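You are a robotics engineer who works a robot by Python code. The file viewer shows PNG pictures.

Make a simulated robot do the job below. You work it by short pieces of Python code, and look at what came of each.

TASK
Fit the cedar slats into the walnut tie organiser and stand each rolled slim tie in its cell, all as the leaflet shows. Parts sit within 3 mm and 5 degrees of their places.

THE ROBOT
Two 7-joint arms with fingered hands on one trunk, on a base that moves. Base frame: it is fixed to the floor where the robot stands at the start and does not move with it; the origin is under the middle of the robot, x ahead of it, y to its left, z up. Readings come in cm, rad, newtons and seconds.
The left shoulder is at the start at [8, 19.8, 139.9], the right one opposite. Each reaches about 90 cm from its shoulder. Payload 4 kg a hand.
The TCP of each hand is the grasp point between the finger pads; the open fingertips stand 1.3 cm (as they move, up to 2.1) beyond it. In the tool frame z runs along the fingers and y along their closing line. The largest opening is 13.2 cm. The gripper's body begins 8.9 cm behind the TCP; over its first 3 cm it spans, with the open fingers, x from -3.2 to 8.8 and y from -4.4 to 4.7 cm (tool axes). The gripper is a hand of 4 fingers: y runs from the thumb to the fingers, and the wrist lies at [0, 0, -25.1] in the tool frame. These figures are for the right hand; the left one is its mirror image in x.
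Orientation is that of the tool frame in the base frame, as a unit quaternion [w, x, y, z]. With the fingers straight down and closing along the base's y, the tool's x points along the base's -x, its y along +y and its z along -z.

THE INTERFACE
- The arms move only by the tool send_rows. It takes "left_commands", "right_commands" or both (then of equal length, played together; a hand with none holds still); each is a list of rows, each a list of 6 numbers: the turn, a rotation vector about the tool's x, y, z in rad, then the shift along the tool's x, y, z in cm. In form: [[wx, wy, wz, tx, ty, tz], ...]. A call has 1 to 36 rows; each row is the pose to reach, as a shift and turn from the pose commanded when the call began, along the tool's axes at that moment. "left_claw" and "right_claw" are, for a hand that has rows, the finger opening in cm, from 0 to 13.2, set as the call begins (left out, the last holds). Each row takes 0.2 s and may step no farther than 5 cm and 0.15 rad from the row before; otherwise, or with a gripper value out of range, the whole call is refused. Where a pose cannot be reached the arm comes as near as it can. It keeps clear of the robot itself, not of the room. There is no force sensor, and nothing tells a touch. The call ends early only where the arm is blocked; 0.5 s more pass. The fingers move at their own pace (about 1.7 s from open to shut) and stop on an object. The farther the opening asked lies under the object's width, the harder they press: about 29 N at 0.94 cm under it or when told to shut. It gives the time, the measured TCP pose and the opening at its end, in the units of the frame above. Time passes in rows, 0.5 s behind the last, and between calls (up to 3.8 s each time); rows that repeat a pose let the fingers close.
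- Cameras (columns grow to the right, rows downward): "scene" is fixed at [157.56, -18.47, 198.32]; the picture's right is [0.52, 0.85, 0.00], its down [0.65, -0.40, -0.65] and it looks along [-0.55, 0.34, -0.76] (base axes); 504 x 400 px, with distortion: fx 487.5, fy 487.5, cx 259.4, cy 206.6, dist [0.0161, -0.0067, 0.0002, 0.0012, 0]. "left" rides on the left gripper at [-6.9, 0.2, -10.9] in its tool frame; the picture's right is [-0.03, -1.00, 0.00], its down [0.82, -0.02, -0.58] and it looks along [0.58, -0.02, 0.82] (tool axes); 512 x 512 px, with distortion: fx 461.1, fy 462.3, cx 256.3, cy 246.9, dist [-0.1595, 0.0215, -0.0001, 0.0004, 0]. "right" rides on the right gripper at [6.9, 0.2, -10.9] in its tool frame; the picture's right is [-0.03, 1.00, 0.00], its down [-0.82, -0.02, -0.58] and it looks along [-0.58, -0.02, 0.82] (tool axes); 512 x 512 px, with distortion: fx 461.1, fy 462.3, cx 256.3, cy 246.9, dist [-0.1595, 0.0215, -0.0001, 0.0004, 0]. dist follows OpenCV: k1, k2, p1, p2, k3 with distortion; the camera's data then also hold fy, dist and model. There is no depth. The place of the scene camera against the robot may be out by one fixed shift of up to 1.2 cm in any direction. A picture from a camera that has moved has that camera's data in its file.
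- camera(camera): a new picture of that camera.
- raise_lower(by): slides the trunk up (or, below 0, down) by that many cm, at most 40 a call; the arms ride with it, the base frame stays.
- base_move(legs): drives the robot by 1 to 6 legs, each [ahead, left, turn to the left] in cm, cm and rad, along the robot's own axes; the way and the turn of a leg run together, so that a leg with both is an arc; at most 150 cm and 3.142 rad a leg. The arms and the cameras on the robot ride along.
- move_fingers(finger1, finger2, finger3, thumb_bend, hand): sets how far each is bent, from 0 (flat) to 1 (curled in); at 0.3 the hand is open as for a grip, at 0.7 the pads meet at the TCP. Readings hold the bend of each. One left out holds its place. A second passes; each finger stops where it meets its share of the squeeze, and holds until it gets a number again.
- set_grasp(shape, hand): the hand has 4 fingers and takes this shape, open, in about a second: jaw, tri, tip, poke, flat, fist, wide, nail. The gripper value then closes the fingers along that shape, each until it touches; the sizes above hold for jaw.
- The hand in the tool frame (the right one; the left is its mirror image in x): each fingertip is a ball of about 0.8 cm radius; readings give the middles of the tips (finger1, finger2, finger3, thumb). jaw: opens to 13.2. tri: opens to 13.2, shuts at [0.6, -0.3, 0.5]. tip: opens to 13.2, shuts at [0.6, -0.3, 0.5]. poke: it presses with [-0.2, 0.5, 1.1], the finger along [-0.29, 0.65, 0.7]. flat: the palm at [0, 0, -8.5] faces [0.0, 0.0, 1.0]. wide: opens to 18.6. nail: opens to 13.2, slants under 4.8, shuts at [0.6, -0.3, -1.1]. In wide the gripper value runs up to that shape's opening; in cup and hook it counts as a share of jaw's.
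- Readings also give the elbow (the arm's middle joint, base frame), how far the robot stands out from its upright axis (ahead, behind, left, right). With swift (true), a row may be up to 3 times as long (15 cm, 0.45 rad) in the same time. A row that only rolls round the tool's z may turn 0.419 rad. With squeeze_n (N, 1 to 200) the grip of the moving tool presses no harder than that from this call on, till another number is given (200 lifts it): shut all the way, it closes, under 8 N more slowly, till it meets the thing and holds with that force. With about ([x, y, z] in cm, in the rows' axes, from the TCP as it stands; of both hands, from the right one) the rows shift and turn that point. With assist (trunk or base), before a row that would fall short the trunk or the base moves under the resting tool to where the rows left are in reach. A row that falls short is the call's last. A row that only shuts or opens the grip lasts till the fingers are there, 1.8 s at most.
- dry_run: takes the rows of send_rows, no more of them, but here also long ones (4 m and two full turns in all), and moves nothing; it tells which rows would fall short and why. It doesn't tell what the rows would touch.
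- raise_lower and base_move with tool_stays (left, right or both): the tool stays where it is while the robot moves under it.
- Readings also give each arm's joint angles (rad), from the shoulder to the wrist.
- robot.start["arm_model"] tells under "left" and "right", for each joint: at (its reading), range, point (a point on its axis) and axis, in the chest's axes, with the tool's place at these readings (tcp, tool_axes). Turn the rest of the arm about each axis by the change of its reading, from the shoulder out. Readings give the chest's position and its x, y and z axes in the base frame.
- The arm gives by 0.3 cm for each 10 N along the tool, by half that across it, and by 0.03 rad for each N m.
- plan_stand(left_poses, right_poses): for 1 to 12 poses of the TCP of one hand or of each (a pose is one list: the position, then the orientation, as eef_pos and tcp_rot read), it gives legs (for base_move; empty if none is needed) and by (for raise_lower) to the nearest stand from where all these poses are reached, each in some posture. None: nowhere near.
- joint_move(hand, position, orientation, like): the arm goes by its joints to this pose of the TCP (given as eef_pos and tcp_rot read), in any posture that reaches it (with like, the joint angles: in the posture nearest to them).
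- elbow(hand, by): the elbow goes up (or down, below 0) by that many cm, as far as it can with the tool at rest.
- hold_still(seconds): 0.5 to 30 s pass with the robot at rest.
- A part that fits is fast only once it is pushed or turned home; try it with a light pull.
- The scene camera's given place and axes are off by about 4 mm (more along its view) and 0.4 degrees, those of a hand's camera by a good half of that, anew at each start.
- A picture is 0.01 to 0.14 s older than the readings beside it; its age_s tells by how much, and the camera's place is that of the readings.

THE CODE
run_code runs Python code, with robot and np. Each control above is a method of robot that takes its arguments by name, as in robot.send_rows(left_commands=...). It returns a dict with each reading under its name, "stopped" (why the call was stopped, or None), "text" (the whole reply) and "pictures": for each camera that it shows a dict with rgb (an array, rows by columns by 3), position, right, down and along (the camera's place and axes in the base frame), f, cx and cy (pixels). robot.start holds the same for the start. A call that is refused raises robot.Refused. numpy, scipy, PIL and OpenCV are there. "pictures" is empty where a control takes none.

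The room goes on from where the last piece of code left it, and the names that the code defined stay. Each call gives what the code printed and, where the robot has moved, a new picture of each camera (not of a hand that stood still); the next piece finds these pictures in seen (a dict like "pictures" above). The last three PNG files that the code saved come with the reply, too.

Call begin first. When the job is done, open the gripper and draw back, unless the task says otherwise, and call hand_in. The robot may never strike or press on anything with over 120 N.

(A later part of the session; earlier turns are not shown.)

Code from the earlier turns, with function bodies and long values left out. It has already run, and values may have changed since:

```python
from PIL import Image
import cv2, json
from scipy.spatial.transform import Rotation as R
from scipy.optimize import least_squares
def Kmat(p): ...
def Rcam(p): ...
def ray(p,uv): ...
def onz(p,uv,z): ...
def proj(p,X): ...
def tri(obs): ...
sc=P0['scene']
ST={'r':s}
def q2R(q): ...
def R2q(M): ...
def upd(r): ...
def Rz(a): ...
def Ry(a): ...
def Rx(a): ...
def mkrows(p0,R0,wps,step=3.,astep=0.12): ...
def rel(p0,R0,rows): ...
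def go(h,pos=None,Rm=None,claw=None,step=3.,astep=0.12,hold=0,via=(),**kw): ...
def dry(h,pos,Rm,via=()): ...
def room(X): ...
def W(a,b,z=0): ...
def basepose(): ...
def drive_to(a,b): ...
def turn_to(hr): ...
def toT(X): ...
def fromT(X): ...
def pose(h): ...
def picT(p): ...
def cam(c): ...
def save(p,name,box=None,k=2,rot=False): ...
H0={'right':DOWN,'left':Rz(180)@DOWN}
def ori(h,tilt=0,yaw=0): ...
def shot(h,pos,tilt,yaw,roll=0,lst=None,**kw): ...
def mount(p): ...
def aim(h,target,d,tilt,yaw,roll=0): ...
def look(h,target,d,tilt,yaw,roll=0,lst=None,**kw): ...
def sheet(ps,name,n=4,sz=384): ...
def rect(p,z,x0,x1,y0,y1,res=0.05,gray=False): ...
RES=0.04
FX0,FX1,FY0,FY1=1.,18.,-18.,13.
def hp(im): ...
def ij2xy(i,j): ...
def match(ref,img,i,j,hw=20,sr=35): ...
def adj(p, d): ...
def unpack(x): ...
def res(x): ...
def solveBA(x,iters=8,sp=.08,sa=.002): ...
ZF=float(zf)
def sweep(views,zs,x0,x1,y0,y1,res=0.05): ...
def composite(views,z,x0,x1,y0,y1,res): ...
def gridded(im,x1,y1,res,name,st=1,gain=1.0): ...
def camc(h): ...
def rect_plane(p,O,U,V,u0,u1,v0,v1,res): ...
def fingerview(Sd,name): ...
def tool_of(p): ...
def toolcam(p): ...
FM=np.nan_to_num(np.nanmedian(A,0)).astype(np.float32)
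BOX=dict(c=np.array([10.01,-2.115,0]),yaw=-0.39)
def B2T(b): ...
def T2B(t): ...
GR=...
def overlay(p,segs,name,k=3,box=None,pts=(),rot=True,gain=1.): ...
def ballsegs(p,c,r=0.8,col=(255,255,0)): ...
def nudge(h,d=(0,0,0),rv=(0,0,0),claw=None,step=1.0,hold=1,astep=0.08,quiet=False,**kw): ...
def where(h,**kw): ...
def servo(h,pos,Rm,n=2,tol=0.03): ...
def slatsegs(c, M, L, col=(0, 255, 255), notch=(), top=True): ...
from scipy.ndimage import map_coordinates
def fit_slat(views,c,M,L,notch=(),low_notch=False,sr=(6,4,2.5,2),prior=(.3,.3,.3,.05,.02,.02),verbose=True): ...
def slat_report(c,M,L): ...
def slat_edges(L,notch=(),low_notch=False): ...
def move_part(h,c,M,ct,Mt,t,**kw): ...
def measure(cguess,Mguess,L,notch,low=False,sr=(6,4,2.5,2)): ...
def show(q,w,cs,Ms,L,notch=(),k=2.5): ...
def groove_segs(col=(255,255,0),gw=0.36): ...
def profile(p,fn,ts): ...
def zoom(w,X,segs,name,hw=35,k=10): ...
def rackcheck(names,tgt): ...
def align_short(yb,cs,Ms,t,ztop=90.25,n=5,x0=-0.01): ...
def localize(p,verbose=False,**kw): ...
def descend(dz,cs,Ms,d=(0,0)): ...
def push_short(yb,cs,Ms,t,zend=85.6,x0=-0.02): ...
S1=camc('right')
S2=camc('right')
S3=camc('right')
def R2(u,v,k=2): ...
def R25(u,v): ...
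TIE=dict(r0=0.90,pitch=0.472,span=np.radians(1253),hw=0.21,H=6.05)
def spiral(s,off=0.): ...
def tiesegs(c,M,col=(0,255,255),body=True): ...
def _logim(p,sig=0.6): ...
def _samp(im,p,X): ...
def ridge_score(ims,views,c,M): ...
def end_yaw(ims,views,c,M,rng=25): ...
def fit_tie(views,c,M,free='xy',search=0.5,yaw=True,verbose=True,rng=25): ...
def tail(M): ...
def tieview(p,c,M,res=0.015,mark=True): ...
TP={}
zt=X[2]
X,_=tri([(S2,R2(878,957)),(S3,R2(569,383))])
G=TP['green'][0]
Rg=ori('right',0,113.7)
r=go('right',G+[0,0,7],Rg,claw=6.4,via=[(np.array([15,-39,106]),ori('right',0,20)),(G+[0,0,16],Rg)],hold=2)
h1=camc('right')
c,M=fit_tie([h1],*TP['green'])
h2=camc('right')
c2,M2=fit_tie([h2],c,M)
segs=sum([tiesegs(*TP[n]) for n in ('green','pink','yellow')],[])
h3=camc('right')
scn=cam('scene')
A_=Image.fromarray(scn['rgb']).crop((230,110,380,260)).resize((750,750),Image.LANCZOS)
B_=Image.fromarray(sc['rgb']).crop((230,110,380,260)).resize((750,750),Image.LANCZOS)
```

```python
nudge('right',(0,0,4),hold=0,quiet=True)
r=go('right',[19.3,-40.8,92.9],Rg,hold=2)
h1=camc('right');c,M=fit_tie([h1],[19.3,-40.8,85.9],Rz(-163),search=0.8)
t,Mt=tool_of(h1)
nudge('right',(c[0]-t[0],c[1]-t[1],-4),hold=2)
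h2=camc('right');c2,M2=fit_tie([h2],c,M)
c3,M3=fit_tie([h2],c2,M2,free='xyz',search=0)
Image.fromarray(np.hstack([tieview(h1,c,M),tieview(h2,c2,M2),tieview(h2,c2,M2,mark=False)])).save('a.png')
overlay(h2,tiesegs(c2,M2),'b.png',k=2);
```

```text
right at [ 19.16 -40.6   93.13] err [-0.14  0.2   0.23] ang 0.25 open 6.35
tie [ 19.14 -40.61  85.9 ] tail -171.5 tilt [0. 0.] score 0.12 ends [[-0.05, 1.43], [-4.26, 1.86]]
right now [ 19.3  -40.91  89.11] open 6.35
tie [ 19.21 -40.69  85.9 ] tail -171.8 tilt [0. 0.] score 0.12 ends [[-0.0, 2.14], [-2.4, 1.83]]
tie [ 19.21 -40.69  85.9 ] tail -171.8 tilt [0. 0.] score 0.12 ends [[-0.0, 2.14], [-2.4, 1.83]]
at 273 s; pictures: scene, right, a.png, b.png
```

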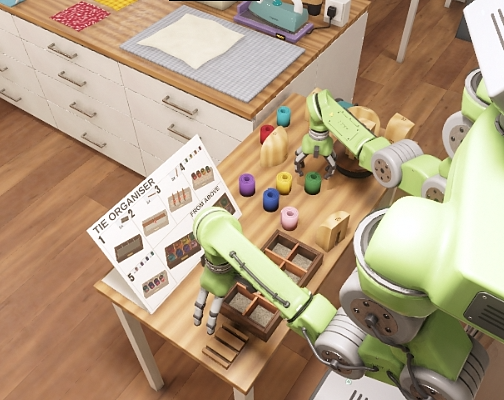

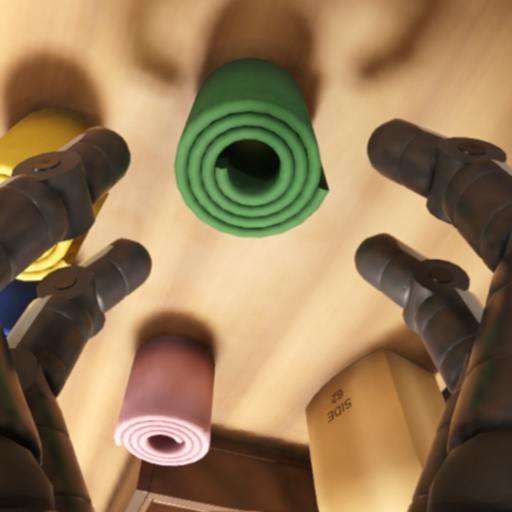

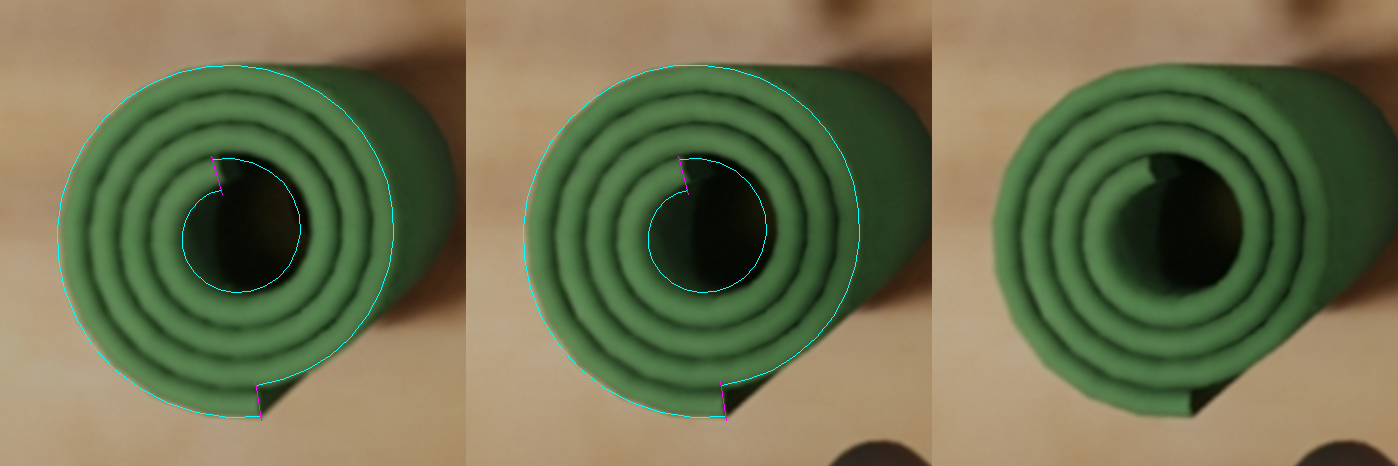

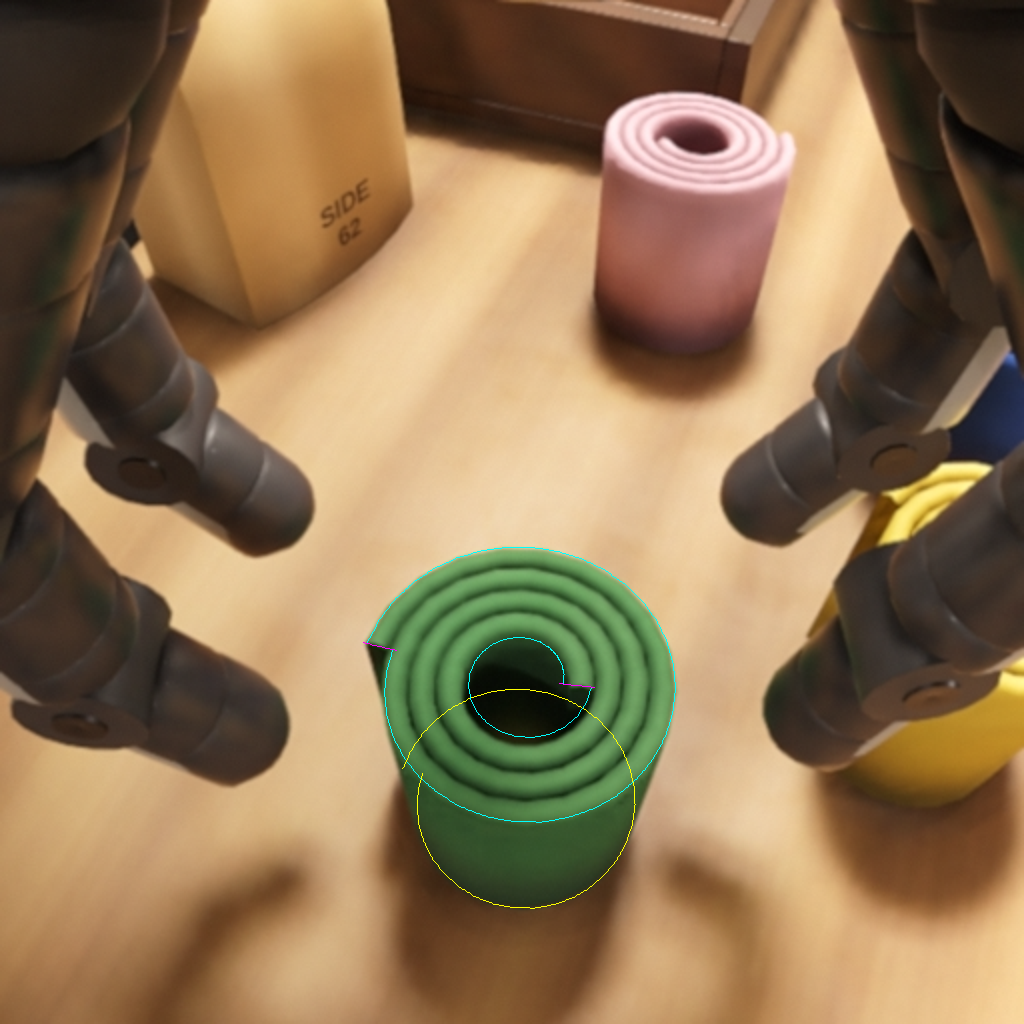

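```python
def ridge_pts(im,p,c,M,rad=0.17):
    offs=np.arange(-0.36,0.361,0.02);s=np.linspace(0.3,TIE['span']-2*np.pi-0.3,130)
    V=np.stack([_samp(im,p,c+spiral(s,-TIE['pitch']/2+o)@M.T).mean(1) for o in offs],1)
    k=8;D=np.full_like(V,-9);D[:,k:-k]=(V[:,:-2*k]+V[:,2*k:])/2-V[:,k:-k];D[:,np.abs(offs)>rad]=-9
    j=D.argmax(1);out=[]
    for i,jj in enumerate(j):
        if D[i,jj]>0.03 and D[i,jj-1]>-9 and D[i,jj+1]>-9 and min(V[i,jj-k],V[i,jj+k])-V[i,jj]>0.015:
            o=offs[jj]+0.02*0.5*(D[i,jj-1]-D[i,jj+1])/(D[i,jj-1]-2*D[i,jj]+D[i,jj+1])
            X=c+spiral(s[i:i+1],-TIE['pitch']/2+o)@M.T;u=proj(p,X)[0]
            if 3<u.min() and u.max()<508: out.append((s[i],*((X[0]-p['position'])/np.linalg.norm(X[0]-p['position']))))
    return np.array(out)
def refine_tie(views,c,M,free='xy',shape=False,iters=3,verbose=True,yaw=True):
    ims=[_logim(p) for p in views];idx={'xy':[0,1],'xyz':[0,1,2],'all':[0,1,2,3,4],'xyt':[0,1,3,4]}[free]+([5,6] if shape else [])
    for it in range(iters):
        D=[ridge_pts(im,p,c,M) for im,p in zip(ims,views)]
        def mk(x):
            v=np.zeros(7);v[idx]=x;return c+v[:3],R.from_rotvec([v[3],v[4],0]).as_matrix()@M,v[5],v[6]
        def f(x):
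            cc,MM,dr,dp=mk(x);o=[]
            for p,d in zip(views,D):
                if len(d)==0: continue
                o_=MM.T@(p['position']-cc);dd=d[:,1:]@MM;P=o_+dd*(-o_[2]/dd[:,2:])
                ph=np.arctan2(P[:,1],P[:,0]);s=d[:,0]+((-ph-d[:,0]+np.pi)%(2*np.pi)-np.pi)
                o.append((np.hypot(P[:,0],P[:,1])-(TIE['r0']+dr+(TIE['pitch']+dp)*((TIE['span']-s)/(2*np.pi)-.5)))/0.02)
            return np.concatenate(o)
        so=least_squares(f,np.zeros(len(idx)),loss='cauchy',x_scale=0.05);c,M,dr,dp=mk(so.x);TIE['r0']+=dr;TIE['pitch']+=dp
        e=end_yaw(ims,views,c,M,12)
        if yaw and it<iters-1: M=M@Rz(e[0][0])
    if verbose: print('TIE',c,'tail',round(tail(M),1),'tilt',np.round(np.degrees(M[:2,2]),1),'n',[len(d) for d in D],'med',round(np.median(abs(so.fun))*.02,3),'ends',np.round(e,1).tolist())
    return c,M
bak=dict(TIE)
c3,M3=refine_tie([h2],c2,M2,shape=True);print(TIE)
c4,M4=refine_tie([h1],c,M,free='xyz')
c4,M4=refine_tie([h2],c3,M3,free='all')
cp,Mp=refine_tie([S1,h2],*TP['pink'],free='xyz')
cp,Mp=refine_tie([S1],*TP['pink'],free='xyz')
cp,Mp=refine_tie([h2],*TP['pink'],free='xyz')
cp,Mp=refine_tie([S1,S2],*TP['yellow'],free='xyz')
cp,Mp=refine_tie([S1,S3],*TP['green'],free='xyz')
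```

```text
TIE [ 19.21 -40.71  85.9 ] tail -172.6 tilt [0. 0.] n [130] med 0.005 ends [[-0.0, 2.1], [-0.0, 2.1]]
{'r0': np.float64(0.9905260963893884), 'pitch': np.float64(0.4599712805964982), 'span': np.float64(21.86897552748895), 'hw': 0.21, 'H': 6.05}
TIE [ 19.14 -40.64  85.9 ] tail -172.3 tilt [0. 0.] n [130] med 0.004 ends [[0.0, 1.4], [-1.5, 2.1]]
TIE [ 19.2  -40.69  85.86] tail -172.6 tilt [ 0.1 -0.7] n [130] med 0.004 ends [[-0.0, 2.1], [0.1, 2.1]]
TIE [ 17.67 -23.67  85.95] tail 29.1 tilt [0. 0.] n [130, 130] med 0.02 ends [[-0.0, 0.2], [-4.4, 1.4]]
TIE [ 17.72 -23.66  85.81] tail 27.6 tilt [0. 0.] n [130] med 0.009 ends [[0.0, 0.2], [-3.7, 2.1]]
TIE [ 17.6  -23.53  85.86] tail 30.0 tilt [0. 0.] n [130] med 0.01 ends [[-0.0, 0.3], [-4.5, 0.7]]
TIE [ 26.94 -35.44  85.99] tail 159.3 tilt [0. 0.] n [130, 130] med 0.018 ends [[0.0, 0.8], [-4.2, 1.2]]
TIE [ 13.39 -39.79  85.71] tail -161.7 tilt [0. 0.] n [130, 130] med 0.021 ends [[0.0, 0.7], [-3.8, 1.4]]
at 273 s; pictures: none, as the robot has not moved
```

```python
TIE['hw']=0.19;ZT=85.88
TAILB=82.7
def pick_yaw(M,psi): return ((psi-(TAILB+BOX['yaw']-tail(M)))+180)%360-180
def rel_tie(h='right',guess=None,free='xyz',search=0.4):
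    p=camc(h);t,Mt=tool_of(p)
    c,M=guess
    c,M=fit_tie([p],c,M,search=search,verbose=False,rng=15) if search else (c,M)
    c,M=refine_tie([p],c,M,free=free)
    print('  tie-tcp',c-t,'hand yaw',round(hyaw(Mt),1))
    return p,t,Mt,c,M
def hyaw(Mt,h='right'):
    A=Mt@H0[h].T;return float(np.degrees(np.arctan2(A[1,0],A[0,0])))
def to_grasp(c,yaw,t,Mt,dz,**kw):
    nudge('right',c+[0,0,dz]-t,R.from_matrix(ori('right',0,yaw)@Mt.T).as_rotvec(),hold=2,**kw)
t,Mt=tool_of(h2);yw=pick_yaw(M3,-0.39);print(yw)
to_grasp(c3,yw,t,Mt,1.6)
p,t,Mt,c,M=rel_tie(guess=(c3,M3))
to_grasp(c,yw,t,Mt,-0.1,step=0.6)
p,t,Mt,c,M=rel_tie(guess=(c,M))
overlay(p,tiesegs(c,M),'a.png',k=2);
```

```text
104.71225075259673
right now [ 19.23 -40.88  87.51] open 6.35
TIE [ 19.28 -40.66  85.9 ] tail -172.7 tilt [0. 0.] n [130] med 0.005 ends [[-0.0, 1.6], [0.2, 2.0]]
  tie-tcp [-0.01  0.06 -1.59] hand yaw 104.4
right now [ 19.42 -40.79  85.73] open 6.35
TIE [ 19.21 -40.75  85.92] tail -173.0 tilt [0. 0.] n [130] med 0.007 ends [[-0.0, 1.7], [1.6, 1.9]]
  tie-tcp [-0.08 -0.16  0.2 ] hand yaw 104.6
at 275 s; pictures: scene, right, a.png
```

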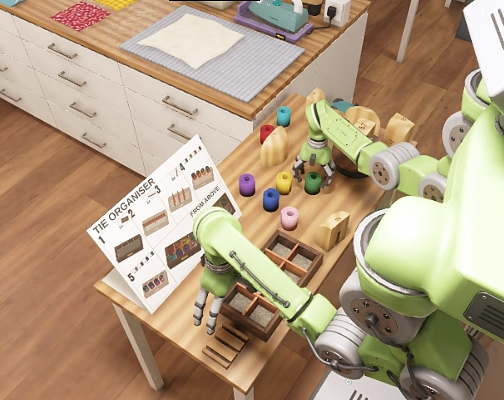

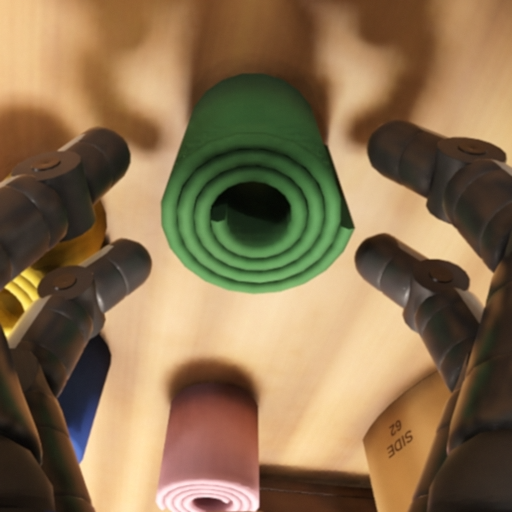

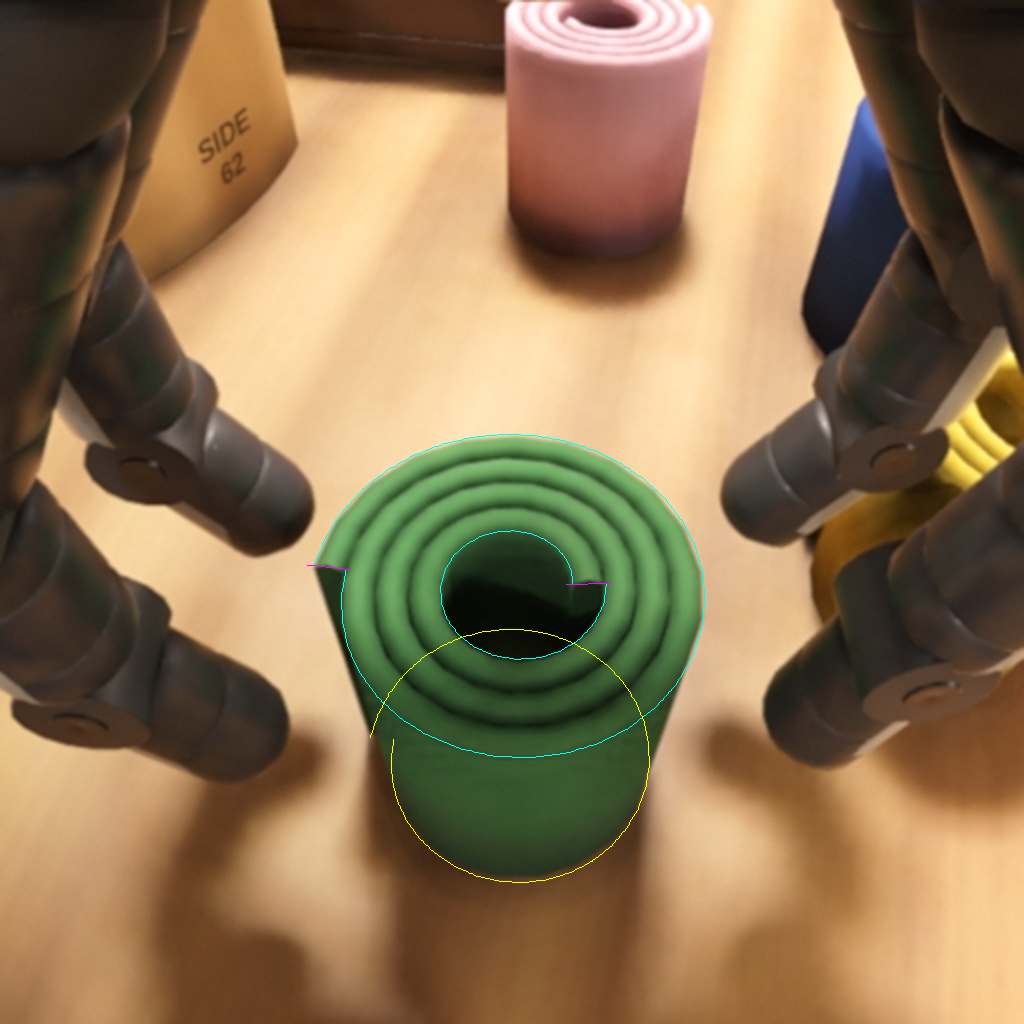

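```python
nudge('right',(-0.05,-0.04,0.05),hold=1,quiet=True)
r=nudge('right',claw=0,hold=10,squeeze_n=7);print(r['right_fingertips'])
p,t,Mt,c,M=rel_tie(guess=(c,M),free='all')
overlay(p,tiesegs(c,M),'a.png',k=2)
r=nudge('right',(0,0,1.5),step=0.5,hold=2);print(r['right_fingertips'])
p,t,Mt,c,M=rel_tie(guess=(c+[0,0,1.5],M),free='all')
overlay(p,tiesegs(c,M),'b.png',k=2);
```

```text
right now [ 19.18 -40.79  85.91] open 3.84
[[1.76, 2.83, 0.46], [-1.85, 2.62, 0.52], [-1.85, -2.63, 0.47], [1.95, -2.84, 0.5]]
TIE [ 19.25 -40.67  85.81] tail -173.2 tilt [ 0.9 -2.6] n [130] med 0.006 ends [[-0.0, 1.9], [2.1, 2.0]]
  tie-tcp [ 0.02 -0.01  0.03] hand yaw 104.6
right now [ 19.24 -40.7   87.25] open 3.84
[[1.76, 2.83, 0.46], [-1.85, 2.62, 0.52], [-1.85, -2.63, 0.47], [1.95, -2.84, 0.5]]
TIE [ 19.19 -40.78  87.3 ] tail -172.7 tilt [ 1.1 -2.8] n [130] med 0.006 ends [[-0.0, 1.9], [2.1, 2.0]]
  tie-tcp [ 0.02 -0.01  0.03] hand yaw 105.1
at 280 s; pictures: scene, right, a.png, b.png
```

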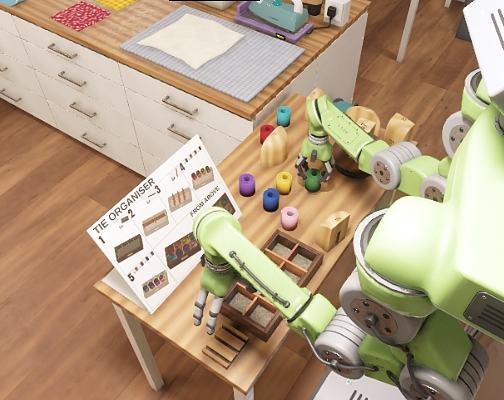

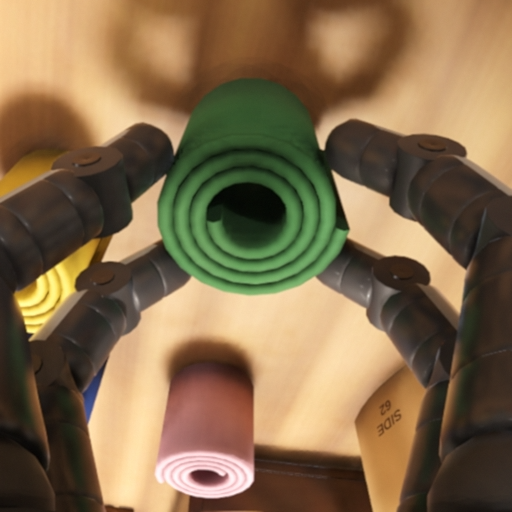

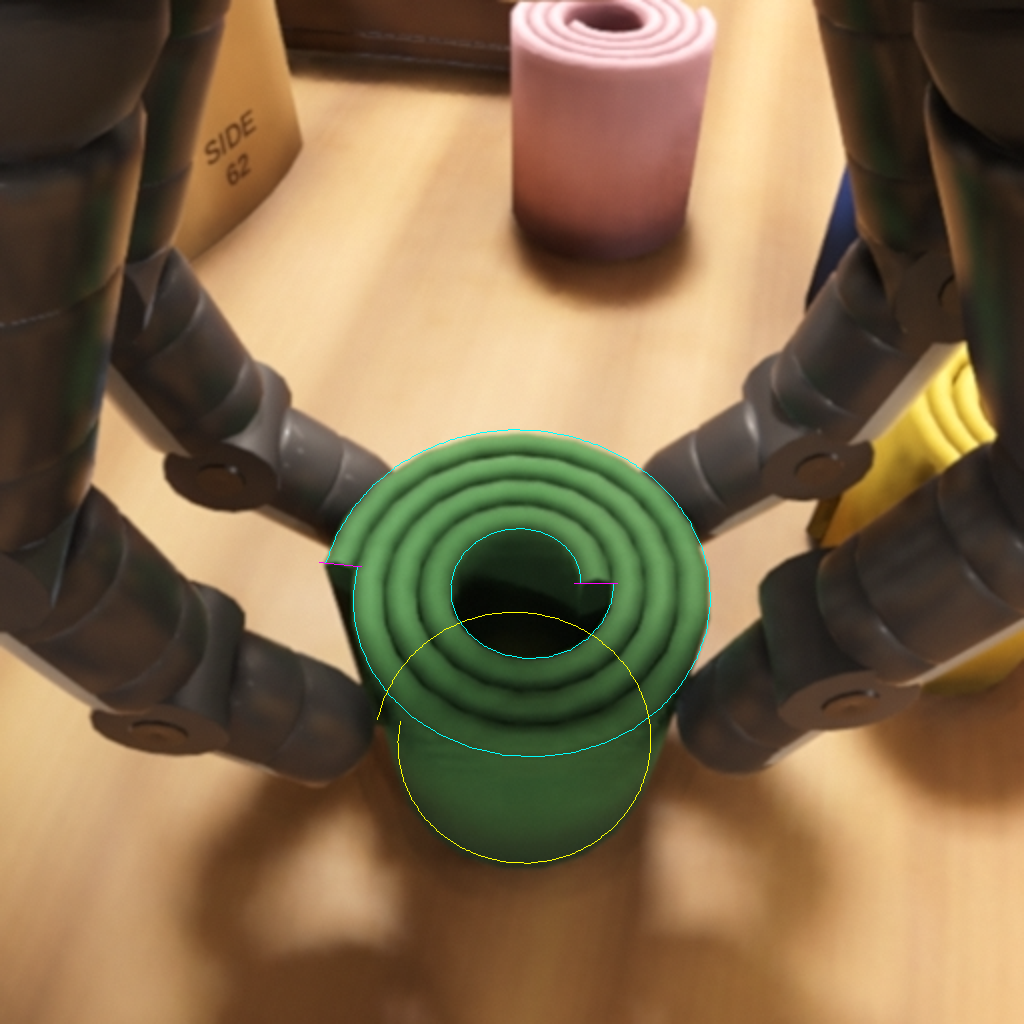

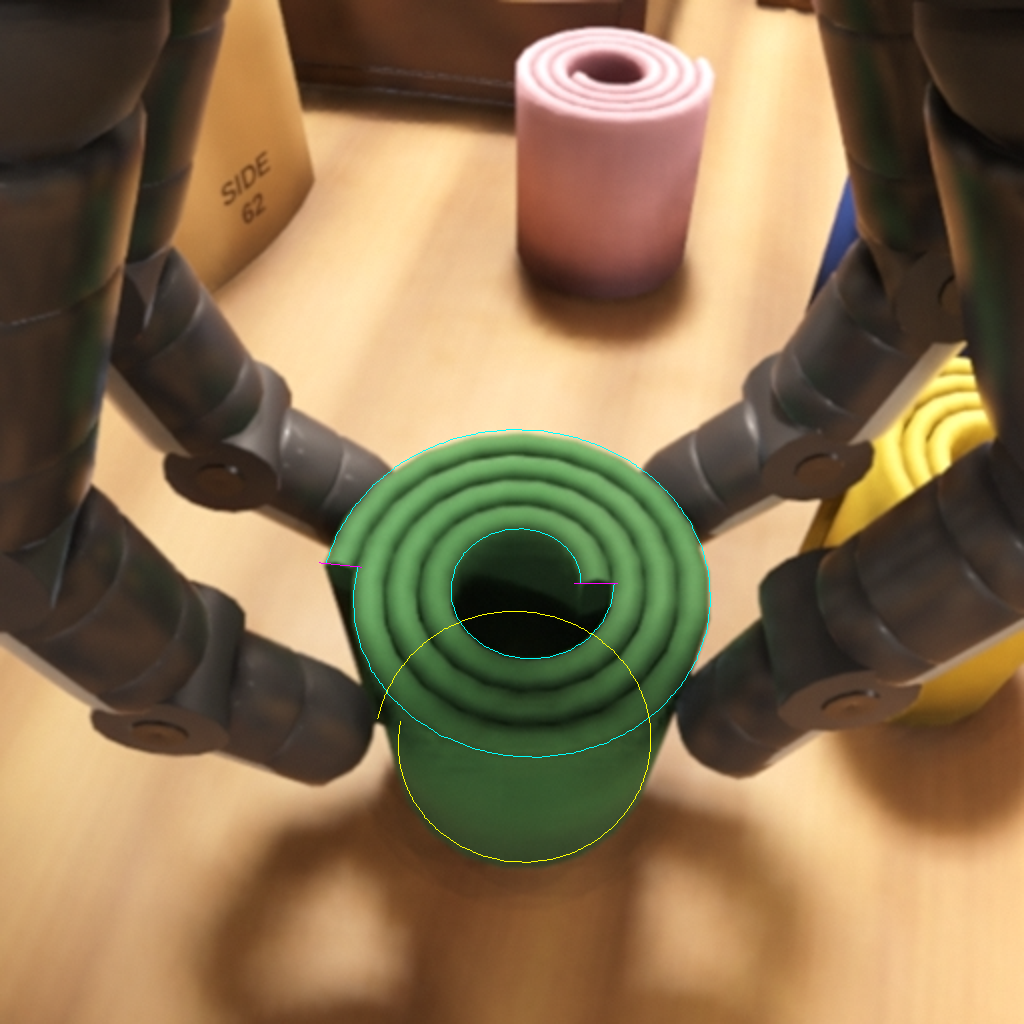

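```python
BE=[]
for sb in(-1,1):
    for y in np.arange(-13,13.1,0.35):
        if min(abs(y-k) for k in(-6.79,0,6.79))>0.8: BE.append(([-0.01+sb*.3,y],[0,1],[-sb,0],1))
    for yb in(-6.82,0,6.77):
        for x in np.arange(-6.3,6.4,0.35):
            if abs(x)>0.6: BE.append(([x,yb+sb*.3],[1,0],[0,-sb],1))
    for y in np.arange(-14,14.1,0.5): BE.append(([sb*7.82,y],[0,1],[-sb,0],0))
    for x in np.arange(-7.3,7.4,0.5): BE.append(([x,sb*14.59],[1,0],[0,-sb],0))
BEP=np.array([B2T([*e[0],85.64]) for e in BE]);BED=np.array([Rz(BOX['yaw'])@[*e[1],0] for e in BE]);BEI=np.array([Rz(BOX['yaw'])@[*e[2],0] for e in BE]);BES=np.array([e[3] for e in BE])
def felt_pts(q,sr=6,thr=0.72,hw=14):
    im=hp(rect(q,ZF,FX0,FX1,FY0,FY1,RES));X=[];U=[]
    for (i,j) in GR:
        m=match(FM,im,i,j,hw=hw,sr=sr)
        if m and m[2]>thr:
            uv=proj(q,[*ij2xy(m[0],m[1]),ZF])[0]
            if 5<uv[0]<507 and 5<uv[1]<507: X.append([*ij2xy(i,j),ZF]);U.append(uv)
    return np.array(X).reshape(-1,3),np.array(U).reshape(-1,2)
def edge_pts(q,im,s_):
    cz=(BEP-q['position'])@Rcam(q).T;u=proj(q,BEP);tn=proj(q,BEP+.05*BED)-u;tn/=np.linalg.norm(tn,axis=1)[:,None];nn=np.c_[-tn[:,1],tn[:,0]]
    ui=proj(q,BEP+0.2*BEI);vis=(cz[:,2]>2)&(np.hypot(cz[:,0],cz[:,1])<.9*cz[:,2])&(np.minimum(u,ui).min(1)>8)&(np.maximum(u,ui).max(1)<503)
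    ts=np.arange(-s_,s_+.01,.25);K=[];U=[]
    for k in np.where(vis)[0]:
        col=q['rgb'][int(round(ui[k,1])),int(round(ui[k,0]))].astype(float)
        if BES[k] and not(col[0]>1.15*col[1] and col[1]>1.1*col[2] and col[0]>70): continue
        if not BES[k] and not(col[0]>1.12*col[1] and col[0]>50): continue
        Q=u[k]+ts[:,None]*nn[k];g=0
        for ch in range(3): g=g+(map_coordinates(im[:,:,ch],(Q+.5*nn[k])[:,::-1].T,order=1)-map_coordinates(im[:,:,ch],(Q-.5*nn[k])[:,::-1].T,order=1))**2
        g=np.sqrt(g);j=np.argmax(g*np.exp(-(ts/s_)**2*.5))
        if 0<j<len(ts)-1 and g[j]>0.08*g.dtype.type(1):
            w_=np.clip(g-0.6*g[j],0,None)*(abs(ts-ts[j])<1.6);K.append(k);U.append(u[k]+nn[k]*(w_*ts).sum()/w_.sum())
    return np.array(K,int),np.array(U).reshape(-1,2),nn[K]
CORR={'t':np.zeros(3),'R':np.eye(3)}   # odometry correction: true = R@reported + t
def corr(p):
    q=dict(p);q['position']=CORR['R']@p['position']+CORR['t']
    for k in('right','down','along'): q[k]=CORR['R']@p[k]
    return q
def locbox(p,wide=False,verbose=True,usefelt=True,sp=.2,sa=.004):
    im=cv2.GaussianBlur((p['rgb'].astype(np.float32)/64),(0,0),0.7);d=np.zeros(6);q=p
    for it,s_ in enumerate((5,3,2)):
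        X,U=felt_pts(q,sr=(45 if wide else 14) if it==0 else 5) if usefelt and it<2 else ((X,U) if usefelt else (np.zeros((0,3)),np.zeros((0,2))))
        if it==0 and len(X)>=6:
            d=least_squares(lambda d:np.r_[((proj(adj(p,d),X)-U)/0.3).ravel(),d/np.array([sp*(5 if wide else 1)]*3+[sa]*3)],d,loss='soft_l1',x_scale=[1,1,1,.03,.03,.03]).x;q=adj(p,d)
        K,UE,nn=edge_pts(q,im,s_)
        def f(d):
            q=adj(p,d);return np.r_[((proj(q,X)-U)/0.25).ravel() if len(X) else [],((proj(q,BEP[K])-UE)*nn).sum(1)/0.6 if len(K) else [],d/np.array([sp*(5 if wide else 1)]*3+[sa]*3)]
        so=least_squares(f,d,loss='cauchy',f_scale=1.5,x_scale=[1,1,1,.03,.03,.03]);d=so.x;q=adj(p,d)
    if verbose: print(' loc',p['hand'],'felt',len(X),'edges',len(K),'med',np.round(np.median(abs(so.fun[2*len(X):-6]))*.6,2),'shift',q['position']-p['position'],'rot',np.degrees(Rcam(p).T@d[3:]))
    return q
def boxsegs(col=(0,255,0)):
    S=[];z=85.64
    for sb in(-1,1):
        S+=[(B2T([sb*.3,-13.6,z]),B2T([sb*.3,13.6,z]),col),(B2T([sb*7.82,-14.6,z]),B2T([sb*7.82,14.6,z]),col),(B2T([-7.82,sb*14.6,z]),B2T([7.82,sb*14.6,z]),col)]
        S+=[(B2T([-6.9,yb+sb*.3,z]),B2T([6.9,yb+sb*.3,z]),col) for yb in(-6.82,0,6.77)]
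    return S
CELL=dict(red=(3.395,10.185),orange=(3.395,3.395),yellow=(3.395,-3.395),green=(3.395,-10.185),teal=(-3.395,10.185),blue=(-3.395,3.395),purple=(-3.395,-3.395),pink=(-3.395,-10.185))
def goal(n,z): return B2T([*CELL[n],z]),Rz(TAILB+BOX['yaw'])
GRIP=(Mt.T@(c-t),Mt.T@M)
def tool_for(cg,Mg):
    Mt=Mg@GRIP[1].T;return cg-Mt@GRIP[0],Mt
nudge('right',(0,0,11),step=2,hold=0)
tt,MM=tool_for(*goal('green',93.5));print(tt,hyaw(MM))
via=[(np.array([16,-25,99]),ori('right',0,50)),(tt+[0,0,4],MM)]
print(dry('right',tt,MM,via=via))
r=go('right',tt,MM,via=via,step=2.5,hold=2)
r=go('left',[13,9,101],ori('left',5,-88),via=[(np.array([11,16,103]),ori('left',0,-60))],hold=1)
q=locbox(camc('right'));q0=locbox(camc('right'),usefelt=False);w=locbox(camc('left'));w0=locbox(camc('left'),usefelt=False)
t,Mt=tool_of(q);c,M=refine_tie([q],t+Mt@GRIP[0],Mt@GRIP[1],free='all');print(T2B(c))
overlay(q,boxsegs()+tiesegs(c,M),'a.png',k=2);overlay(w,boxsegs()+tiesegs(c,M),'b.png',k=2);
```

```text
right now [ 19.3  -40.83  98.13] open 3.91
[ 13.36 -12.27  93.47] 0.1302791924966129
every row is in reach
right fingertips at the last pose, as now bent (base frame): [[95.0, 28.9, 93.2], [91.6, 27.6, 93.0], [89.5, 32.4, 93.0], [92.7, 34.0, 93.2]]
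right at [ 13.39 -12.03  93.68] err [0.03 0.24 0.21] ang 0.34 open 3.83
left at [ 12.75   9.11 100.79] err [-0.25  0.11 -0.21] ang 0.51 open 13.12
 loc right felt 8 edges 134 med 0.3 shift [ 0.02 -0.03 -0.01] rot [-0.04  0.01  0.03]
 loc right felt 0 edges 132 med 0.27 shift [0.08 0.02 0.02] rot [-0.17  0.21  0.02]
 loc left felt 99 edges 454 med 0.17 shift [-0.06  0.11 -0.05] rot [-0.02 -0.06  0.16]
 loc left felt 0 edges 452 med 0.15 shift [-0.12  0.09 -0.09] rot [-0.03 -0.17  0.18]
TIE [ 13.45 -12.09  93.66] tail 83.1 tilt [ 1.5 -0. ] n [130] med 0.004 ends [[0.0, 1.8], [0.7, 2.0]]
[ 3.49 -9.99 93.66]
at 290 s; pictures: scene, right, left, a.png, b.png
```

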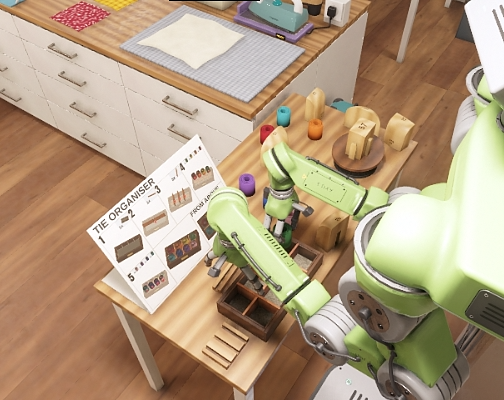

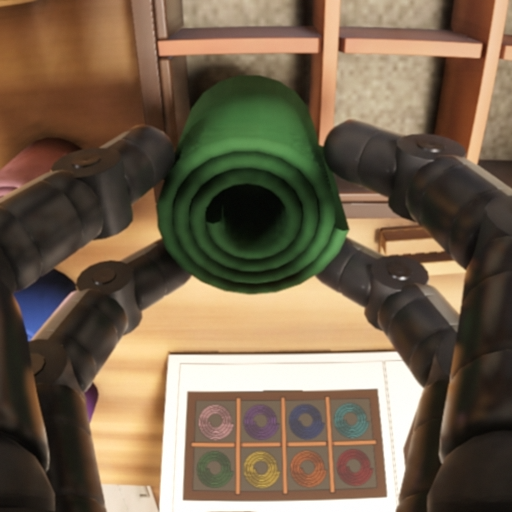

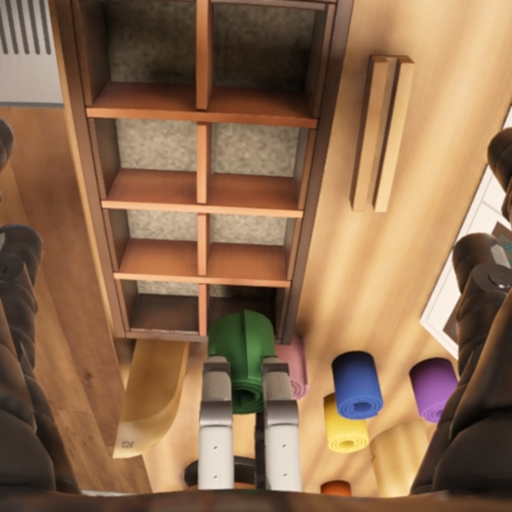

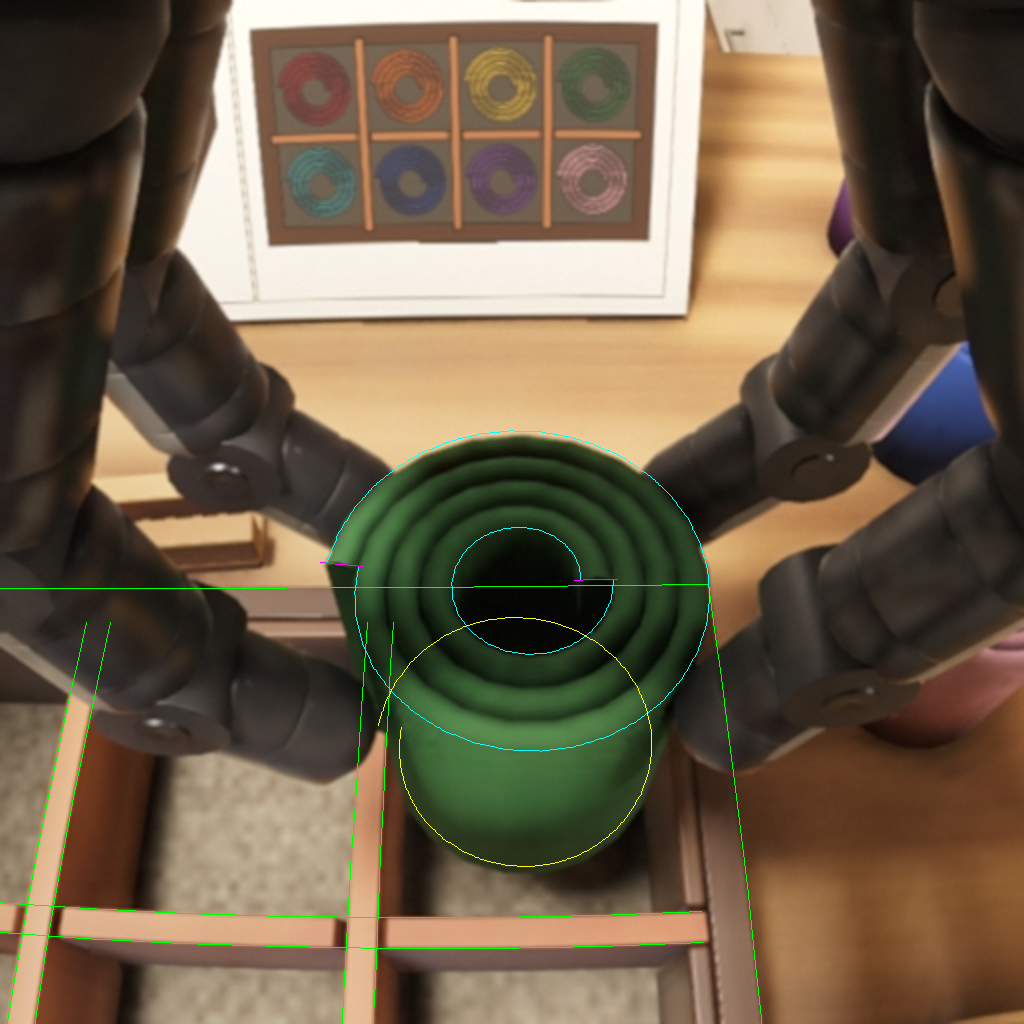

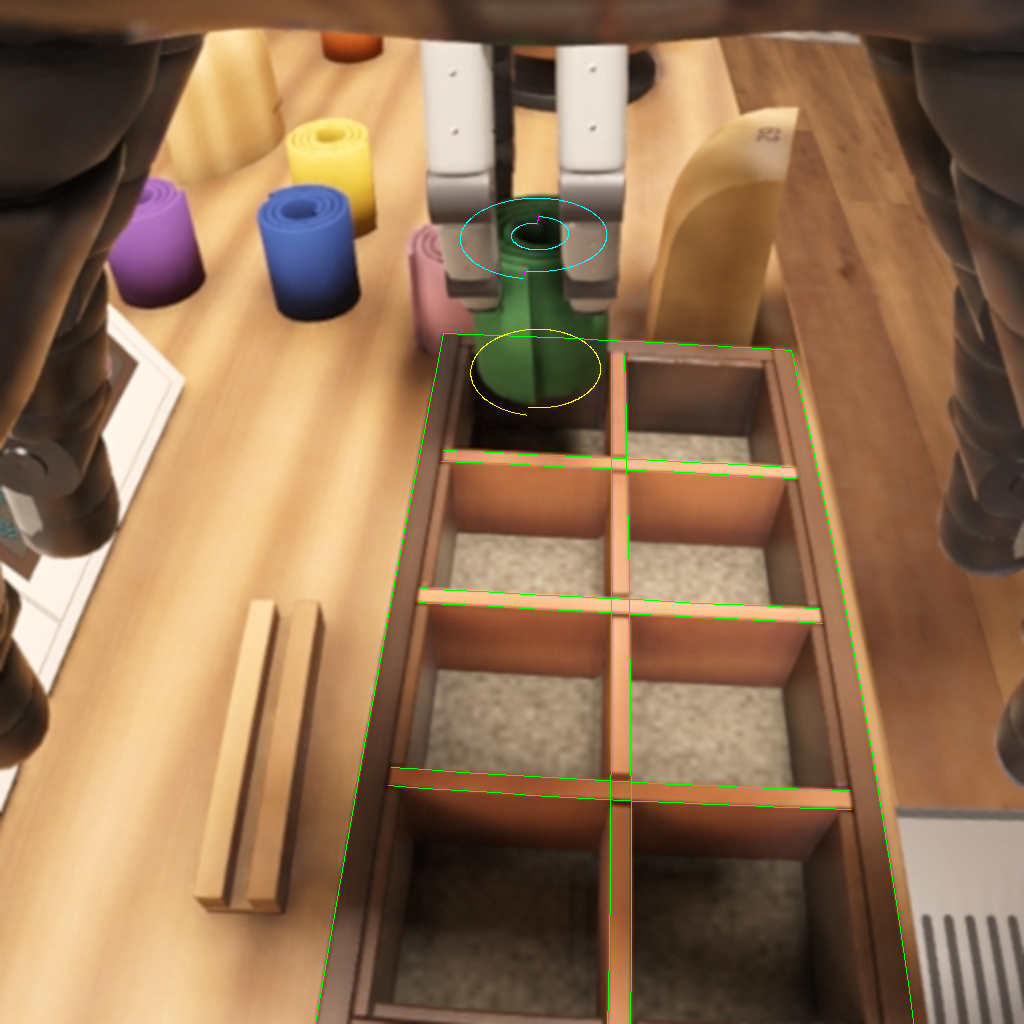

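```python
from scipy.spatial import ConvexHull
def sil_pts(p,im,c,M,s_,H,ro):
    s=np.linspace(0,2*np.pi,73);O=spiral(s,ro);P=np.vstack([O+[0,0,-0.15],O+[0,0,-H+0.08]])
    u=proj(p,c+P@M.T);hv=ConvexHull(u).vertices;out=[]
    for a,b in zip(hv,np.roll(hv,-1)):
        L=np.linalg.norm(u[b]-u[a]);tn=(u[b]-u[a])/(L+1e-9);nn=np.array([tn[1],-tn[0]])
        for f in np.arange(0,1,min(1,4/(L+1e-9))):
            Pm=P[a]+(P[b]-P[a])*f
            if Pm[2]>-1.8 or (L>12 and abs(P[a][2]-P[b][2])<1): continue
            um=proj(p,c+M@Pm)[0]
            if um.min()<10 or um.max()>501: continue
            ts=np.arange(-s_,s_+.01,.25);Q=um+ts[:,None]*nn
            sm=lambda Q:np.stack([map_coordinates(im[:,:,ch],Q[:,::-1].T,order=1) for ch in range(3)],1)
            dv=sm(Q+.5*nn)-sm(Q-.5*nn);g=np.linalg.norm(dv,axis=1)
            j=np.argmax(g*np.exp(-(ts/s_)**2*.5))
            if 0<j<len(ts)-1 and g[j]>0.06:
                w_=np.clip(g-0.6*g[j],0,None)*(abs(ts-ts[j])<1.6);out.append((*Pm,*nn,*(um+nn*(w_*ts).sum()/w_.sum())))
    return np.array(out).reshape(-1,7)
def fit_body(views,c,M,shape=False,tilt=True,verbose=True):
    ims=[cv2.GaussianBlur(np.sqrt(p['rgb'].astype(np.float32))/5,(0,0),0.6) for p in views]
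    for s_ in(6,3,2):
        D=[sil_pts(p,im,c,M,s_,TIE['H'],TIE['ro']) for p,im in zip(views,ims)]
        def f(x):
            MM=R.from_rotvec([x[0],x[1],0]).as_matrix()@M;o=[]
            for p,d in zip(views,D):
                if not len(d): continue
                P=d[:,:3].copy();P[:,2]*=1+x[2]/TIE['H'];P[:,:2]*=1+x[3]/2.55
                o.append(((proj(p,c+P@MM.T)-d[:,5:7])*d[:,3:5]).sum(1)/0.6)
            return np.r_[np.concatenate(o),x[:2]/(0.1 if tilt else 1e-5),x[2:]/(1 if shape else 1e-4)]
        so=least_squares(f,np.zeros(4),loss='cauchy',x_scale=[.02,.02,.1,.1] if shape else [.02,.02,1e-3,1e-3]);x=so.x
        M=R.from_rotvec([x[0],x[1],0]).as_matrix()@M
        if shape: TIE['H']+=x[2];TIE['ro']+=x[3]
    if verbose: print('BODY tilt',np.round(np.degrees(M[:2,2]),1),'foot',T2B(c-M[:,2]*TIE['H']),'n',[len(d) for d in D],'med',round(np.median(abs(so.fun[:-4]))*.6,2),'H',round(TIE['H'],2),'ro',round(TIE['ro'],3))
    return M
TIE['ro']=0.19
for n_,v in (('pink',h2),('blue',S1),('yellow',S2)):
    TIE['H']=6.0;TIE['ro']=0.19;cc,MM=refine_tie([v],*TP[n_],free='xyz',verbose=False);print(cc);fit_body([v],cc,MM,shape=True,tilt=False)
TIE['H']=6.0;TIE['ro']=0.19;cc,MM=refine_tie([h2],c3,M3,free='xyz',verbose=False);fit_body([h2],cc,MM,shape=True,tilt=False)
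for vs in ([q],[w],[q,w]): Mb=fit_body(vs,c,M)
```

```text
[ 17.6  -23.53  85.86]
BODY tilt [0. 0.] foot [  7.73 -21.39  79.91] n [58] med 0.16 H 5.95 ro 0.198
[ 26.73 -26.8   85.79]
BODY tilt [0. 0.] foot [ 16.88 -24.61  79.95] n [43] med 0.28 H 5.84 ro 0.166
[ 27.04 -35.36  85.75]
BODY tilt [-0.  0.] foot [ 17.24 -33.16  79.7 ] n [34] med 0.41 H 6.05 ro 0.182
BODY tilt [0. 0.] foot [  9.45 -38.56  79.99] n [76] med 0.14 H 5.91 ro 0.212
BODY tilt [ 3.6 -0.1] foot [ 3.12 -9.99 87.77] n [78] med 0.34 H 5.91 ro 0.212
BODY tilt [4.7 3.7] foot [  3.01 -10.37  87.79] n [44] med 0.61 H 5.91 ro 0.212
BODY tilt [ 3.7 -0.1] foot [ 3.12 -9.99 87.77] n [78, 31] med 0.53 H 5.91 ro 0.212
at 290 s; pictures: none, as the robot has not moved
```

```python
TIE['H']=5.92;TIE['ro']=0.2
def held(loc=True,watch=False,show=False):
    global GRIP
    q=corr(camc('right'))
    if loc: q=locbox(q,verbose=True)
    t,Mt=tool_of(q);c,M=t+Mt@GRIP[0],Mt@GRIP[1];vs=[q]
    for k in range(2):
        c,M=refine_tie([q],c,M,free='xyz',verbose=k==1);M=fit_body(vs,c,M,verbose=k==1)
    GRIP=(Mt.T@(c-t),Mt.T@M);print('  top',T2B(c),'tail(box)',round(tail(M)-BOX['yaw'],1),'grip',GRIP[0],'hand tilt',np.degrees(Mt[:2,2]))
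    if show: overlay(q,boxsegs()+tiesegs(c,M),'a.png',k=2)
    if watch:
        w=locbox(corr(camc('left')));overlay(w,boxsegs()+tiesegs(c,M),'b.png',k=2)
    return q,t,Mt,c,M
def steer(n,ztop,t,Mt,gain=1.0,step=0.8,hold=2):
    tt,MM=tool_for(*goal(n,ztop));d=tt-t;d[:2]*=gain
    nudge('right',CORR['R'].T@d,CORR['R'].T@R.from_matrix(MM@Mt.T).as_rotvec()*gain,step=step,hold=hold,quiet=True)
GRIP=(Mt.T@(c-t),Mt.T@Mb)
q,t,Mt,c,M=held()
steer('green',92.2,t,Mt)
q,t,Mt,c,M=held()
steer('green',89.5,t,Mt,gain=0.8)
q,t,Mt,c,M=held(show=True,watch=True)
```

```text
loc right felt 8 edges 132 med 0.3 shift [ 0.02 -0.03 -0.01] rot [-0.03  0.01  0.03]
TIE [ 13.4  -12.09  93.78] tail 83.2 tilt [ 3.4 -0.1] n [130] med 0.01 ends [[-0.0, 1.7], [-0.3, 2.0]]
BODY tilt [ 3.4 -0.1] foot [ 3.09 -9.98 87.87] n [81] med 0.31 H 5.92 ro 0.2
  top [ 3.44 -9.99 93.78] tail(box) 83.6 grip [-0.01 -0.02 -0.09] hand tilt [-2.93 -0.09]
 loc right felt 9 edges 110 med 0.34 shift [ 0.09 -0.1  -0.07] rot [ 0.02 -0.07  0.03]
TIE [ 13.25 -12.31  92.15] tail 82.2 tilt [ 0.1 -0.1] n [130] med 0.011 ends [[-0.0, 1.9], [-0.9, 2.0]]
BODY tilt [ 0.1 -0.1] foot [  3.29 -10.2   86.23] n [74] med 0.28 H 5.92 ro 0.2
  top [  3.3  -10.21  92.15] tail(box) 82.6 grip [-0.02 -0.02 -0.09] hand tilt [ 0.5  -0.03]
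 loc right felt 4 edges 89 med 0.39 shift [-0.03 -0.01  0.01] rot [ 0.04 -0.06 -0.03]
TIE [ 13.35 -12.2   89.4 ] tail 82.2 tilt [-1.   0.2] n [130] med 0.009 ends [[-0.0, 1.9], [-0.5, 1.9]]
BODY tilt [-0.8  0.2] foot [  3.49 -10.12  83.48] n [68] med 0.31 H 5.92 ro 0.2
  top [  3.4 -10.1  89.4] tail(box) 82.6 grip [-0.01  0.01 -0.09] hand tilt [ 0.7  -0.08]
 loc left felt 101 edges 454 med 0.18 shift [-0.07  0.12 -0.05] rot [-0.04 -0.07  0.18]
at 292 s; pictures: scene, right, a.png, b.png
```

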